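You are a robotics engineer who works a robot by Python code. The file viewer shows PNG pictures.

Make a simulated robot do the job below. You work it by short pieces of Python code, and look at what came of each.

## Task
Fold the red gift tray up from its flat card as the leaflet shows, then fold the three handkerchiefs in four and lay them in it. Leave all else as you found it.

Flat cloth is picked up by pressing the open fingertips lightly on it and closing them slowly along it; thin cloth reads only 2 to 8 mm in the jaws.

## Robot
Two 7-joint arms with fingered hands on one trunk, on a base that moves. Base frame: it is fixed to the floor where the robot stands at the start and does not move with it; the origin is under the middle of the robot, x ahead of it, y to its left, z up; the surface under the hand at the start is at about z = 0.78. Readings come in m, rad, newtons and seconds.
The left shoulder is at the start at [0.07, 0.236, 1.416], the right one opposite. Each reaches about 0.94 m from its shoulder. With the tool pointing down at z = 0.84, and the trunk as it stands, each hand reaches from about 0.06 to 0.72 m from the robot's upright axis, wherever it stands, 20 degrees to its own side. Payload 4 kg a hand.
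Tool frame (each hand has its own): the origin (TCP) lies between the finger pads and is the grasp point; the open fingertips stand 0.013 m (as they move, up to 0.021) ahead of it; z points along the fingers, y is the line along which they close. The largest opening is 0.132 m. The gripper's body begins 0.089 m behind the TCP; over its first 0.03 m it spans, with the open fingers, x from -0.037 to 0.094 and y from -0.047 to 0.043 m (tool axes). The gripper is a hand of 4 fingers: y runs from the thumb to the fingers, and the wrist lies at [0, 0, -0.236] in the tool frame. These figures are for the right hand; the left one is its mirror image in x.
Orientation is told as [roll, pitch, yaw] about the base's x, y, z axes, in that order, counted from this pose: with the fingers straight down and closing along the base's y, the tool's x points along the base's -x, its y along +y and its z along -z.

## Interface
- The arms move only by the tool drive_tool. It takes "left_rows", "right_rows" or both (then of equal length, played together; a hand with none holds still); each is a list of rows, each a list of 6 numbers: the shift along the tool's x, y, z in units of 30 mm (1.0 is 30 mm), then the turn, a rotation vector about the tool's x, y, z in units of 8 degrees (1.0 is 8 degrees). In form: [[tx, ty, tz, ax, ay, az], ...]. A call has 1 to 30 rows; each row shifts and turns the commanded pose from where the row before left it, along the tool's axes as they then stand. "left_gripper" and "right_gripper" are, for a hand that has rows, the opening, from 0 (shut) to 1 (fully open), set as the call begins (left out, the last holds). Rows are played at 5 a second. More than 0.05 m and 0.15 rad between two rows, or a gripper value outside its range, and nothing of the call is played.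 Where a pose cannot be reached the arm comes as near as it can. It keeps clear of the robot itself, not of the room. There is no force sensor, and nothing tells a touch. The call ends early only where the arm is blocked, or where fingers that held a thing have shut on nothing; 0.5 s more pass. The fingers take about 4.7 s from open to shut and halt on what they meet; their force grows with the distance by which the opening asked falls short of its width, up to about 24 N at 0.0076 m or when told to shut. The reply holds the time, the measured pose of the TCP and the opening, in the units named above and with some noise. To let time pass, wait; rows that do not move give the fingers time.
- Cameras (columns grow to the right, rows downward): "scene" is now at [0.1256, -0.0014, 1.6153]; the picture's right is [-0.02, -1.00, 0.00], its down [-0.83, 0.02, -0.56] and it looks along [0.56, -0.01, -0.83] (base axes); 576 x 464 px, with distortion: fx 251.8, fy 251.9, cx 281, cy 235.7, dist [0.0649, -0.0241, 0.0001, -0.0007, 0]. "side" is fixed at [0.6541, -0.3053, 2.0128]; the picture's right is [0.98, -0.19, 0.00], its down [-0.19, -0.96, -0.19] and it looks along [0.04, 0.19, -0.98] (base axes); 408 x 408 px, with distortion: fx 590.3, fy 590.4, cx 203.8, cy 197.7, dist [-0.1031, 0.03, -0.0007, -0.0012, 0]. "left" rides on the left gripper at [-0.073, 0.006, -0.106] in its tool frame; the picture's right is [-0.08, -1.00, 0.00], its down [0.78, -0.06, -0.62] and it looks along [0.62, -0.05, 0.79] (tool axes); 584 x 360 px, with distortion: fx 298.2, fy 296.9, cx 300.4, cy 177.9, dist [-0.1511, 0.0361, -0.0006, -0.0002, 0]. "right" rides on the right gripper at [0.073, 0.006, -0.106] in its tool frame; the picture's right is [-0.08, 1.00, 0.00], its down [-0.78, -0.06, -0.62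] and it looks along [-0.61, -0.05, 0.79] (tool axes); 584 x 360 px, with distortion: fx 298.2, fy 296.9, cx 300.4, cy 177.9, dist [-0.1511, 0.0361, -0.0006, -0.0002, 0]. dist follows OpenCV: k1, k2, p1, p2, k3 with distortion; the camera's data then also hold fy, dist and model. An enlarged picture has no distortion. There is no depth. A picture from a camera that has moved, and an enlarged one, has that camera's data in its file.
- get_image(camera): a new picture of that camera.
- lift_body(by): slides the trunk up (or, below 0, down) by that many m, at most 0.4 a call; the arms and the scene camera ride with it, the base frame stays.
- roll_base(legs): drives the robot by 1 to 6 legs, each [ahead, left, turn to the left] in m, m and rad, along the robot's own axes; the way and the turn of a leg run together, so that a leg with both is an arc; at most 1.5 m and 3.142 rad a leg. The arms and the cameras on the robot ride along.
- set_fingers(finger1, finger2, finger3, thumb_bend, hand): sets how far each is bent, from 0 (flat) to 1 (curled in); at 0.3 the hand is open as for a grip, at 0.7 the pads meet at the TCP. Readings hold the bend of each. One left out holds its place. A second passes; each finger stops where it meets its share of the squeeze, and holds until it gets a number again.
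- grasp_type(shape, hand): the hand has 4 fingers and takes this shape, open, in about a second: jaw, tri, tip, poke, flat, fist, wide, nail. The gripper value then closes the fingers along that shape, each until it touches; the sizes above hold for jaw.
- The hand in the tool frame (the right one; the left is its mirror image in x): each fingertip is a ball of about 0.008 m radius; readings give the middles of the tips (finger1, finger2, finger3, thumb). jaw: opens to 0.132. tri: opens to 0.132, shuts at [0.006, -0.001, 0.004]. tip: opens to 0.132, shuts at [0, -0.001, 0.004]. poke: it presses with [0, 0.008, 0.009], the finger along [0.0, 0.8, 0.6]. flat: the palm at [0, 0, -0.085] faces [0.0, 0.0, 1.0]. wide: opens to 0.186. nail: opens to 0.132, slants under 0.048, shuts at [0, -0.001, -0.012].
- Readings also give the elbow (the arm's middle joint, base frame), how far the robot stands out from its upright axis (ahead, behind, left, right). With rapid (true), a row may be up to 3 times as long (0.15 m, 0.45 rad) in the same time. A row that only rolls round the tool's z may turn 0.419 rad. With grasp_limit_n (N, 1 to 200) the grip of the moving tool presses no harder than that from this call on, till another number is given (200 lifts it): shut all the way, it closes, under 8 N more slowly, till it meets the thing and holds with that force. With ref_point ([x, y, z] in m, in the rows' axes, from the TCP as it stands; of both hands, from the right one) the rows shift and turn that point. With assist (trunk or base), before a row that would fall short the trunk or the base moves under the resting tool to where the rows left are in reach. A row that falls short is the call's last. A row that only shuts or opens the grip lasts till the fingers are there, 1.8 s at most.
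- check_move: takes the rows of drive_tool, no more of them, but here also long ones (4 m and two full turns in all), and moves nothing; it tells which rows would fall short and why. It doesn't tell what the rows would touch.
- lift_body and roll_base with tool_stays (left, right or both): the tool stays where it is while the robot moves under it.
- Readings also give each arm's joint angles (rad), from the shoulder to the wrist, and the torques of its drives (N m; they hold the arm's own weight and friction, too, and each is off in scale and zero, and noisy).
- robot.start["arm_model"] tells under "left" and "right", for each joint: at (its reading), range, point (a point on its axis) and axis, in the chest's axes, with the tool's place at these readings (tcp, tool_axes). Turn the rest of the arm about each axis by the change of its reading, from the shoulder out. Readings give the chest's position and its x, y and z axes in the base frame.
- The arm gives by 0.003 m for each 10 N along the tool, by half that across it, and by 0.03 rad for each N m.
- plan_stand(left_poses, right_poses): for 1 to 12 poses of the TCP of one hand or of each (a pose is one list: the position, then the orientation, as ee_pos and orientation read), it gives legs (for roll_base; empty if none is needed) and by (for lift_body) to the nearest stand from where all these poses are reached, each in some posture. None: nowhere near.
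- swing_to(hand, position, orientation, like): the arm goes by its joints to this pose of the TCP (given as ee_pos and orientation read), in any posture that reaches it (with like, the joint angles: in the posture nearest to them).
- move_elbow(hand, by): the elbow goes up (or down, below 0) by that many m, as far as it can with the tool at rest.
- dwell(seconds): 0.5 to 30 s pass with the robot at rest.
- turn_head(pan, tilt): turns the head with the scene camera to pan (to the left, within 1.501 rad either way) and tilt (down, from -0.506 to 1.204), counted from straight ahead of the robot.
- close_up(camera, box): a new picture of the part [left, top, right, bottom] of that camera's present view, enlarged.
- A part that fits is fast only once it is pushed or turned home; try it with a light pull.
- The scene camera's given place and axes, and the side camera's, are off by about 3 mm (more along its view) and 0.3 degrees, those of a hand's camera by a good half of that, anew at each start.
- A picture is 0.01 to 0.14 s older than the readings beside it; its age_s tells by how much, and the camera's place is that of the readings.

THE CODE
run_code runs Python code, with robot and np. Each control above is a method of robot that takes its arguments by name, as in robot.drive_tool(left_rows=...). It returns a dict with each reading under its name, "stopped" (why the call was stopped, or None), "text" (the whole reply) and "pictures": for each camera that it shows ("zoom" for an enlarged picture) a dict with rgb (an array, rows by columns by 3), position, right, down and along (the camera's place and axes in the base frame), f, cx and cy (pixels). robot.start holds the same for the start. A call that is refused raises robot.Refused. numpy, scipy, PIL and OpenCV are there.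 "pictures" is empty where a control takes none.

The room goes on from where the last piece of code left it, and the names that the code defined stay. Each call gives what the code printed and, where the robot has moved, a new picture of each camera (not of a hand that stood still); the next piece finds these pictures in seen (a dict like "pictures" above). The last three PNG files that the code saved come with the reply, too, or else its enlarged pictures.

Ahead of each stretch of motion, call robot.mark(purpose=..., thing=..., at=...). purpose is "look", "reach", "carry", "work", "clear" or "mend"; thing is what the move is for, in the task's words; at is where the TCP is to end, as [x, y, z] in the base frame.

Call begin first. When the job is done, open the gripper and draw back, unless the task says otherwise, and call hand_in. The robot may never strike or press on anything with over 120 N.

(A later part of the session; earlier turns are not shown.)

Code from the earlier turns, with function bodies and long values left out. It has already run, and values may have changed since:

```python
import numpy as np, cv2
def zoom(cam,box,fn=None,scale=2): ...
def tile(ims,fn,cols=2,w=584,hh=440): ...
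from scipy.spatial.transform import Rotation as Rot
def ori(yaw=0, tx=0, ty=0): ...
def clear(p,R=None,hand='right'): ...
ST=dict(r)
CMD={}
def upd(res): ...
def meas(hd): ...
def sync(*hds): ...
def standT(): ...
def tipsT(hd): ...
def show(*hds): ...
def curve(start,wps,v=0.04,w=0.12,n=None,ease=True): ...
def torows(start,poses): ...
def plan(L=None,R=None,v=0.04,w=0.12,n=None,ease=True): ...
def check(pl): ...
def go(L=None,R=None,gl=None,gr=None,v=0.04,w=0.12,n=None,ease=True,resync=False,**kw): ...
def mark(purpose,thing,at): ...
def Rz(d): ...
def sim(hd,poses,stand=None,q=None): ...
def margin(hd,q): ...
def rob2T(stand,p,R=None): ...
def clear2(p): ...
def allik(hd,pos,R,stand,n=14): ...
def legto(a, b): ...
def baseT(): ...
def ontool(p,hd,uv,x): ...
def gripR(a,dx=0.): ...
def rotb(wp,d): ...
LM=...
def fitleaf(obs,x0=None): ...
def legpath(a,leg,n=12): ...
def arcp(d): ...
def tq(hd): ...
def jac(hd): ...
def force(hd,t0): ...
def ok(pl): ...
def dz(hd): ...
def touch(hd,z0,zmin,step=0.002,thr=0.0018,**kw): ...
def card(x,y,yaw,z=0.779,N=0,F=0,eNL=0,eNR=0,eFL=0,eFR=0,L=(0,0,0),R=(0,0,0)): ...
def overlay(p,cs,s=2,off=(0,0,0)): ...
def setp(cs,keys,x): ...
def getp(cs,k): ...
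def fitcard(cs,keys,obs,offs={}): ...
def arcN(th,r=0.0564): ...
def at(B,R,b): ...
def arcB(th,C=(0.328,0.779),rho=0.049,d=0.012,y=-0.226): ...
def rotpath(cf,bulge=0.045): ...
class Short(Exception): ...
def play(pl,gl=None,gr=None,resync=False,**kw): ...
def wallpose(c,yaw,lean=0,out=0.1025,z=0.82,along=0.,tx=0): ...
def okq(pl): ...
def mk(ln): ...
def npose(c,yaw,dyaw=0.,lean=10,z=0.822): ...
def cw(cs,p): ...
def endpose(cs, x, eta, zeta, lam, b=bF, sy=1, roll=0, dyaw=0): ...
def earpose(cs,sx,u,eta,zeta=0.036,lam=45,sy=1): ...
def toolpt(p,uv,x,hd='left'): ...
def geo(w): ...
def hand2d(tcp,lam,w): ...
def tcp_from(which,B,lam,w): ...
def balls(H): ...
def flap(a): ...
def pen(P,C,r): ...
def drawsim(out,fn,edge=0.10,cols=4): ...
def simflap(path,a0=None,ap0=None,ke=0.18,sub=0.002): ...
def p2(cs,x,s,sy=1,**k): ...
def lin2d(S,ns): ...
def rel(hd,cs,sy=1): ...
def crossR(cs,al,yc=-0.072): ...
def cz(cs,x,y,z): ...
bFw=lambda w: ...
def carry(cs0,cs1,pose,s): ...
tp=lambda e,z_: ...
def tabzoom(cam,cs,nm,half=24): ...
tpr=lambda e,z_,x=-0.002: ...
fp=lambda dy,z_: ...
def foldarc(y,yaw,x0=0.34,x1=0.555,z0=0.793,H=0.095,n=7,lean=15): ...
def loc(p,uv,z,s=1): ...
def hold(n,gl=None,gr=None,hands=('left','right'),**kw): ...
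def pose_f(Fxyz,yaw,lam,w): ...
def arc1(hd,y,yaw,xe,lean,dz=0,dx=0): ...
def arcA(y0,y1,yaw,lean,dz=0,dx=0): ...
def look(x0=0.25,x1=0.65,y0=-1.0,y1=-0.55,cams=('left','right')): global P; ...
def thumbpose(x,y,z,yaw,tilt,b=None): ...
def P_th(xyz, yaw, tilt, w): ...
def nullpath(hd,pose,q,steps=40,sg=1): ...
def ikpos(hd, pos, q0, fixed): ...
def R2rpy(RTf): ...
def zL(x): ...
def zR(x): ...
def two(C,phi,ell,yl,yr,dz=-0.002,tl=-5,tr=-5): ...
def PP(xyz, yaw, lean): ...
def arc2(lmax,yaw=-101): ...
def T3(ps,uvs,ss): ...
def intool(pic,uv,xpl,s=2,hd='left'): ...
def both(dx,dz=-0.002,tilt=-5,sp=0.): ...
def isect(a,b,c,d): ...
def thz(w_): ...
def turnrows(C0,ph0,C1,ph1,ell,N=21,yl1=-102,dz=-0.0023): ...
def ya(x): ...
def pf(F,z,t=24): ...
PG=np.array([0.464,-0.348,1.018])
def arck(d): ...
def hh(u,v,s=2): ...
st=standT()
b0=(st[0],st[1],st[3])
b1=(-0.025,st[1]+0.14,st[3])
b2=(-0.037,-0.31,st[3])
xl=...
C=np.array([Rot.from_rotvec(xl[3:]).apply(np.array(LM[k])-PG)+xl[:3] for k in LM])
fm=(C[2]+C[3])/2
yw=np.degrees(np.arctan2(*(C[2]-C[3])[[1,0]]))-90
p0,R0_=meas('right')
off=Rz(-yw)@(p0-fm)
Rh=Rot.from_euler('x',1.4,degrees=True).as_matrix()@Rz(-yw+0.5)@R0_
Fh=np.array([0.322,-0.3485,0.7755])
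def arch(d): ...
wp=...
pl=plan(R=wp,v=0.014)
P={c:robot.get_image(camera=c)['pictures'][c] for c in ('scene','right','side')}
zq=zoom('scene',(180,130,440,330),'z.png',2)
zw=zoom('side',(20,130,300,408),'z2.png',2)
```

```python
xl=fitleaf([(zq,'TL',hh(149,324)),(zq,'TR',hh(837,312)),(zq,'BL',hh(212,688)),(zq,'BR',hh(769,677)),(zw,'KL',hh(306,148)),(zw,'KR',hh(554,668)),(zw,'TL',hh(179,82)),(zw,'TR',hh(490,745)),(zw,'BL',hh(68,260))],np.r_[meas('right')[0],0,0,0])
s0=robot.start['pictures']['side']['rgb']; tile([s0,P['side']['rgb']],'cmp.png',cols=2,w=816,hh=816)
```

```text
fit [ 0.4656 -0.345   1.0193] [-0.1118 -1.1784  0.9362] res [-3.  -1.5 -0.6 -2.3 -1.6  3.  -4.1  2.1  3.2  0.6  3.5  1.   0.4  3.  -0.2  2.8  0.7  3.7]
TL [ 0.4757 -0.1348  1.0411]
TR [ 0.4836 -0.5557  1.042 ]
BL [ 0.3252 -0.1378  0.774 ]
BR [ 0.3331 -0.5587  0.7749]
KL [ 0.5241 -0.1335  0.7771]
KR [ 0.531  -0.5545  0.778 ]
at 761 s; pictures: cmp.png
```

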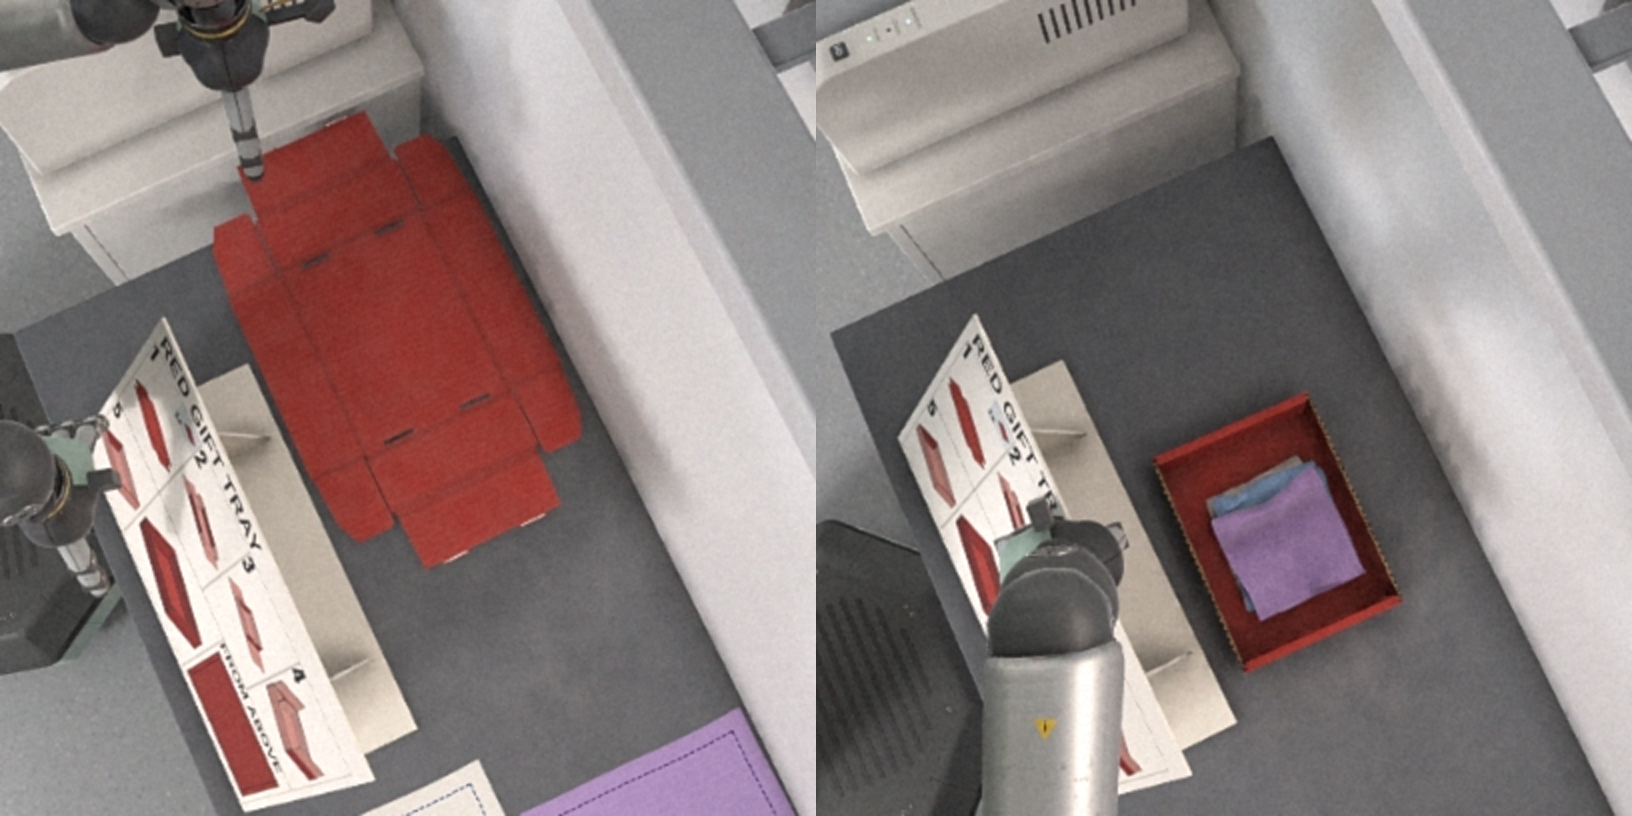

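```python
mark('clear','leaflet',(0.25,-0.70,1.02))
c=CMD['right']
wpR=[(c[0]+[0.008,-0.008,0.045],c[1]),(np.array([0.455,-0.39,1.10]),c[1]),(np.array([0.35,-0.56,1.095]),ori(62,0,-6)),(np.array([0.25,-0.70,1.02]),ori(25))]
print(okq(plan(R=wpR,v=0.035,w=0.12)))
try:
    go(R=[(c[0]+[0.002,0,0.001],c[1])],gr=0.5,n=6,grasp_limit_n=200); show('right')
    if ST['right_gripper_width']>0.04:
        play({'right':curve(CMD['right'],[wpR[0],(wpR[0][0]+[0,-0.006,0.025],c[1])],n=4,ease=False)})
        cl=CMD['left']
        pl=plan(L=[(cl[0]+[-0.03,0.0,0.02],cl[1])],R=wpR[1:],v=0.035,w=0.12); print(len(pl['left']),okq(pl))
        play(pl,gl=1.0,gr=1.0)
except Short as e: print(e)
show()
P={c_:robot.get_image(camera=c_)['pictures'][c_] for c_ in ('scene','side')}
tile([s0,P['side']['rgb']],'cmp.png',cols=2,w=816,hh=816)
z2=zoom('side',(160,190,300,340),'z2.png',2); zq=zoom('scene',(190,150,400,300),'z.png',2)
```

```text
(True, '')
t 764.2 stopped None stand [-0.039 -0.318  1.42  -0.008]
right T [ 0.4661 -0.3492  1.0166] d [ 0.1 -0.7 -0.5] dR [ 0.2 -0.  -0. ] z [-0.01  0.25 -0.97] y [-1.    0.08  0.03] w 0.0655 jaw
   q [ 1.52  0.44 -1.82  1.7  -1.08  0.01 -0.25] tq [20.34 -0.45  8.96  0.08  0.41  0.16  0.01] elb [ 0.35 -0.68  1.4 ]
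14 (True, '')
t 769.4 stopped None stand [-0.041 -0.32   1.419 -0.008]
left T [0.2229 0.0457 0.98  ] d [-0.8 -0.4  0.1] dR [ 0.1 -0.   0. ] z [ 0.  0. -1.] y [ 0.98 -0.17  0.  ] w 0.1317 jaw
   q [ 1.35  1.53 -1.9   2.4  -1.18 -0.4   2.19] tq [ 3.89  2.92  7.75  3.48  0.08  0.18 -0.18] elb [0.07 0.26 1.4 ]
right T [ 0.2498 -0.7006  1.0195] d [-0.2 -0.6 -0.5] dR [ 0.2 -0.1  0.1] z [ 0.  0. -1.] y [-0.42  0.91  0.  ] w 0.1319 jaw
   q [ 1.7   1.54 -2.06  2.38 -1.31 -0.26  0.36] tq [ 6.13 -2.53  6.02  1.53  0.09 -0.04  0.04] elb [ 0.06 -0.9   1.41]
at 769 s; pictures: scene, right, left, side, cmp.png, z2.png, z.png
```

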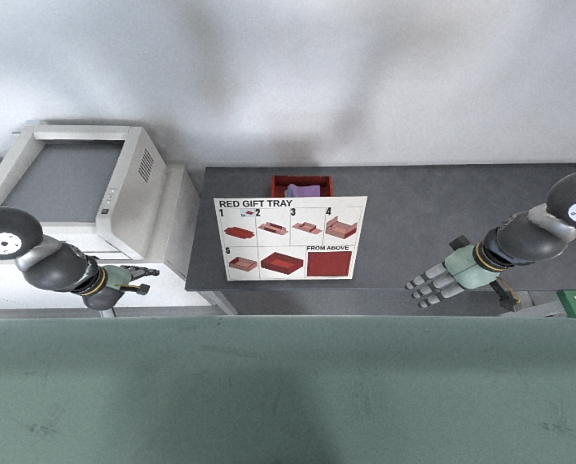

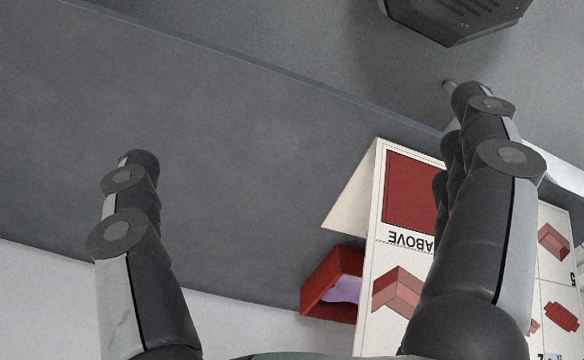

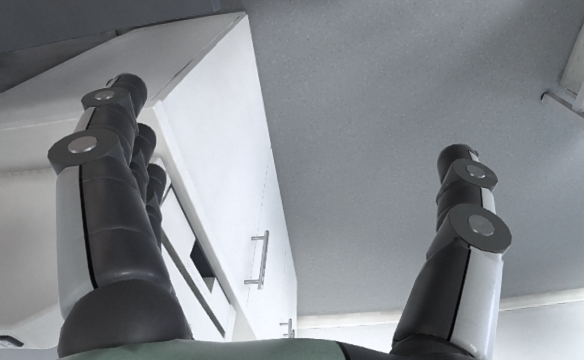

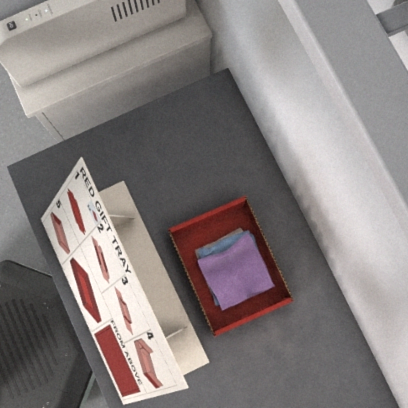

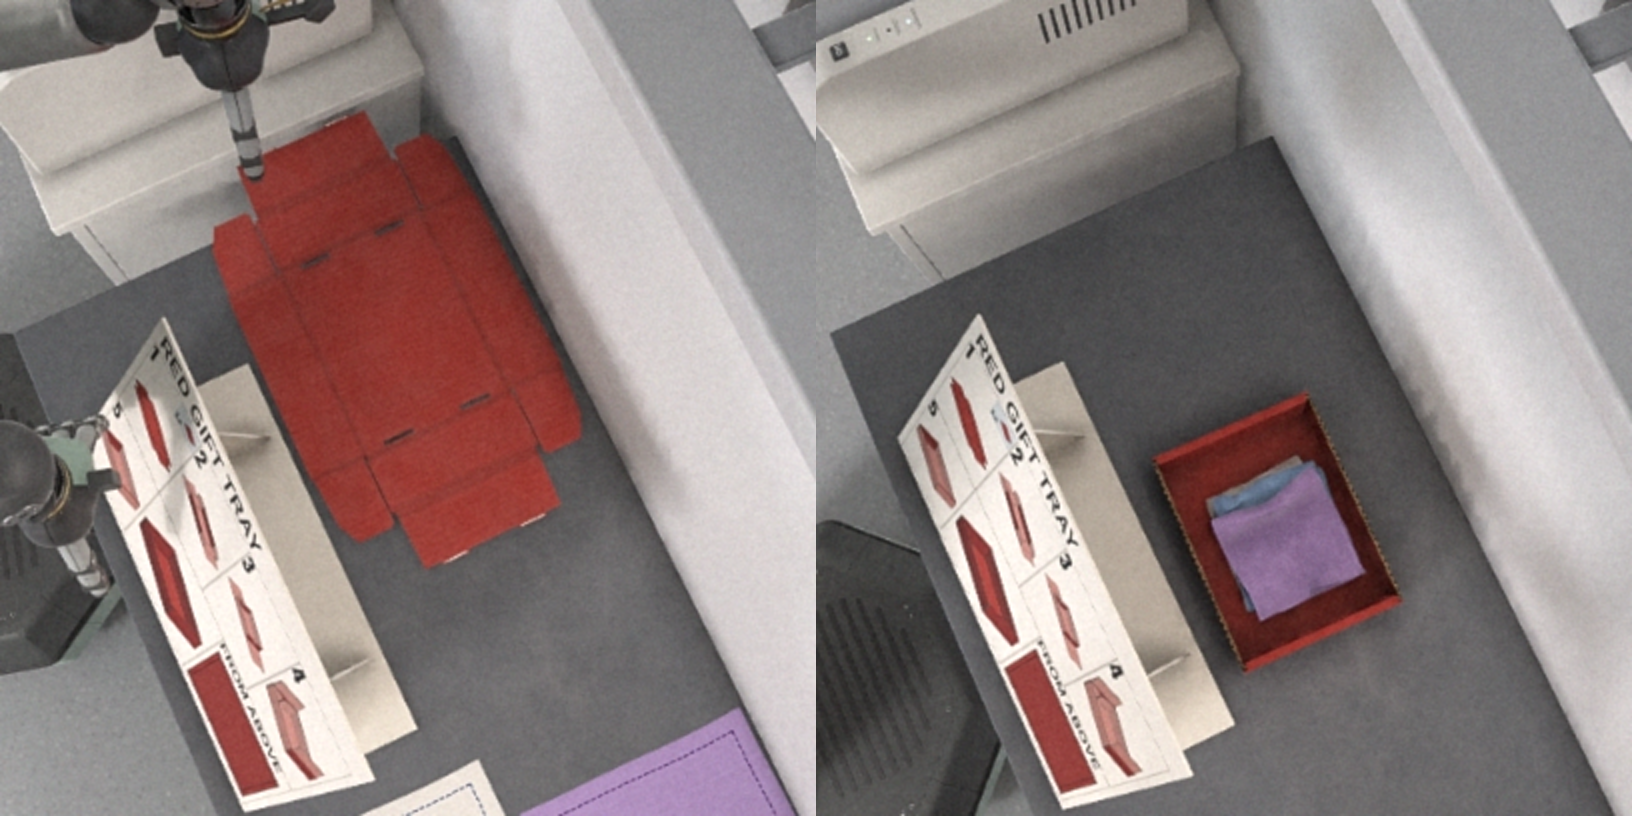

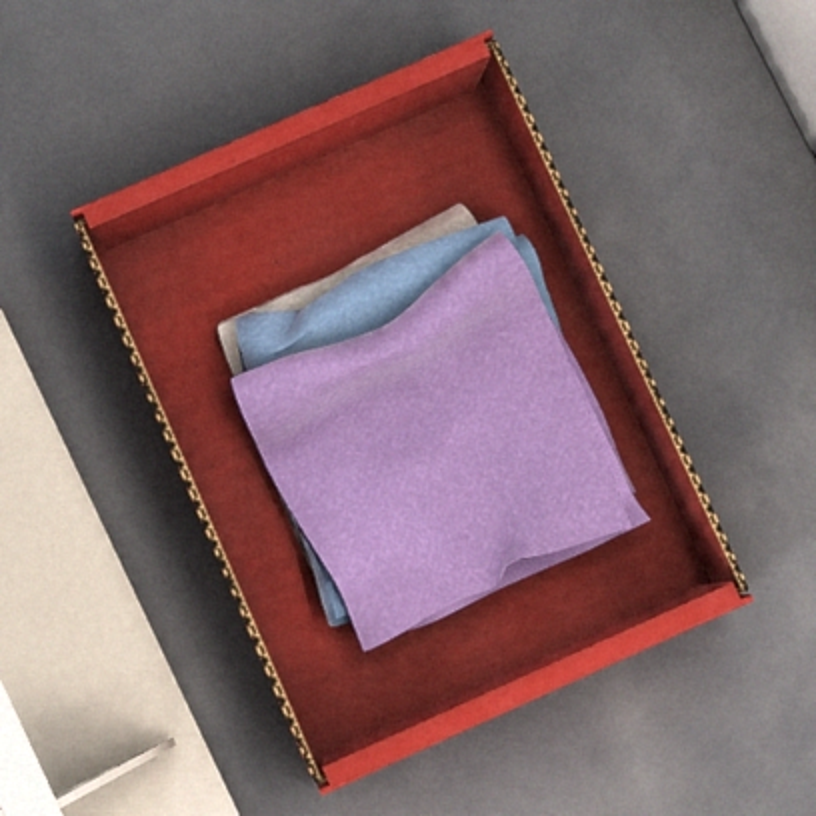

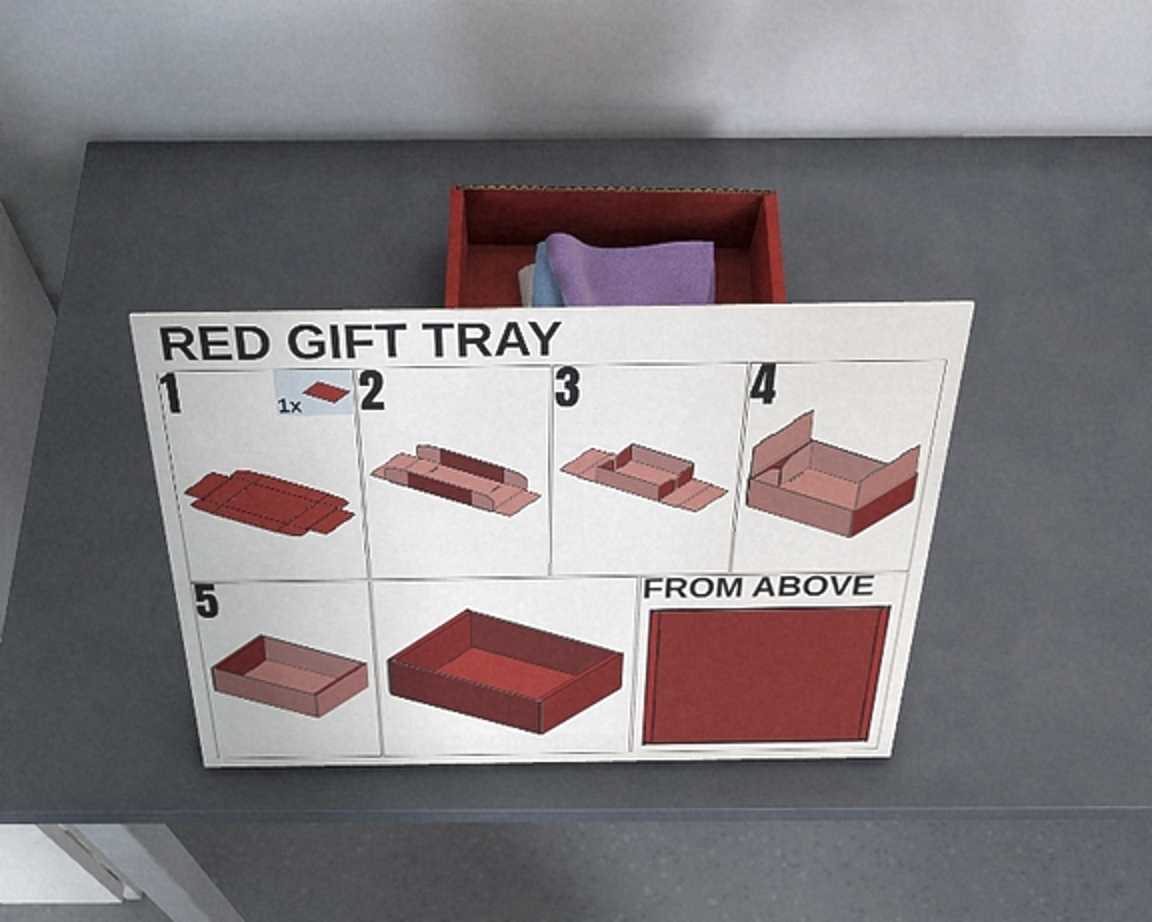

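Request:
hand_in()

```text
Handed in.
```

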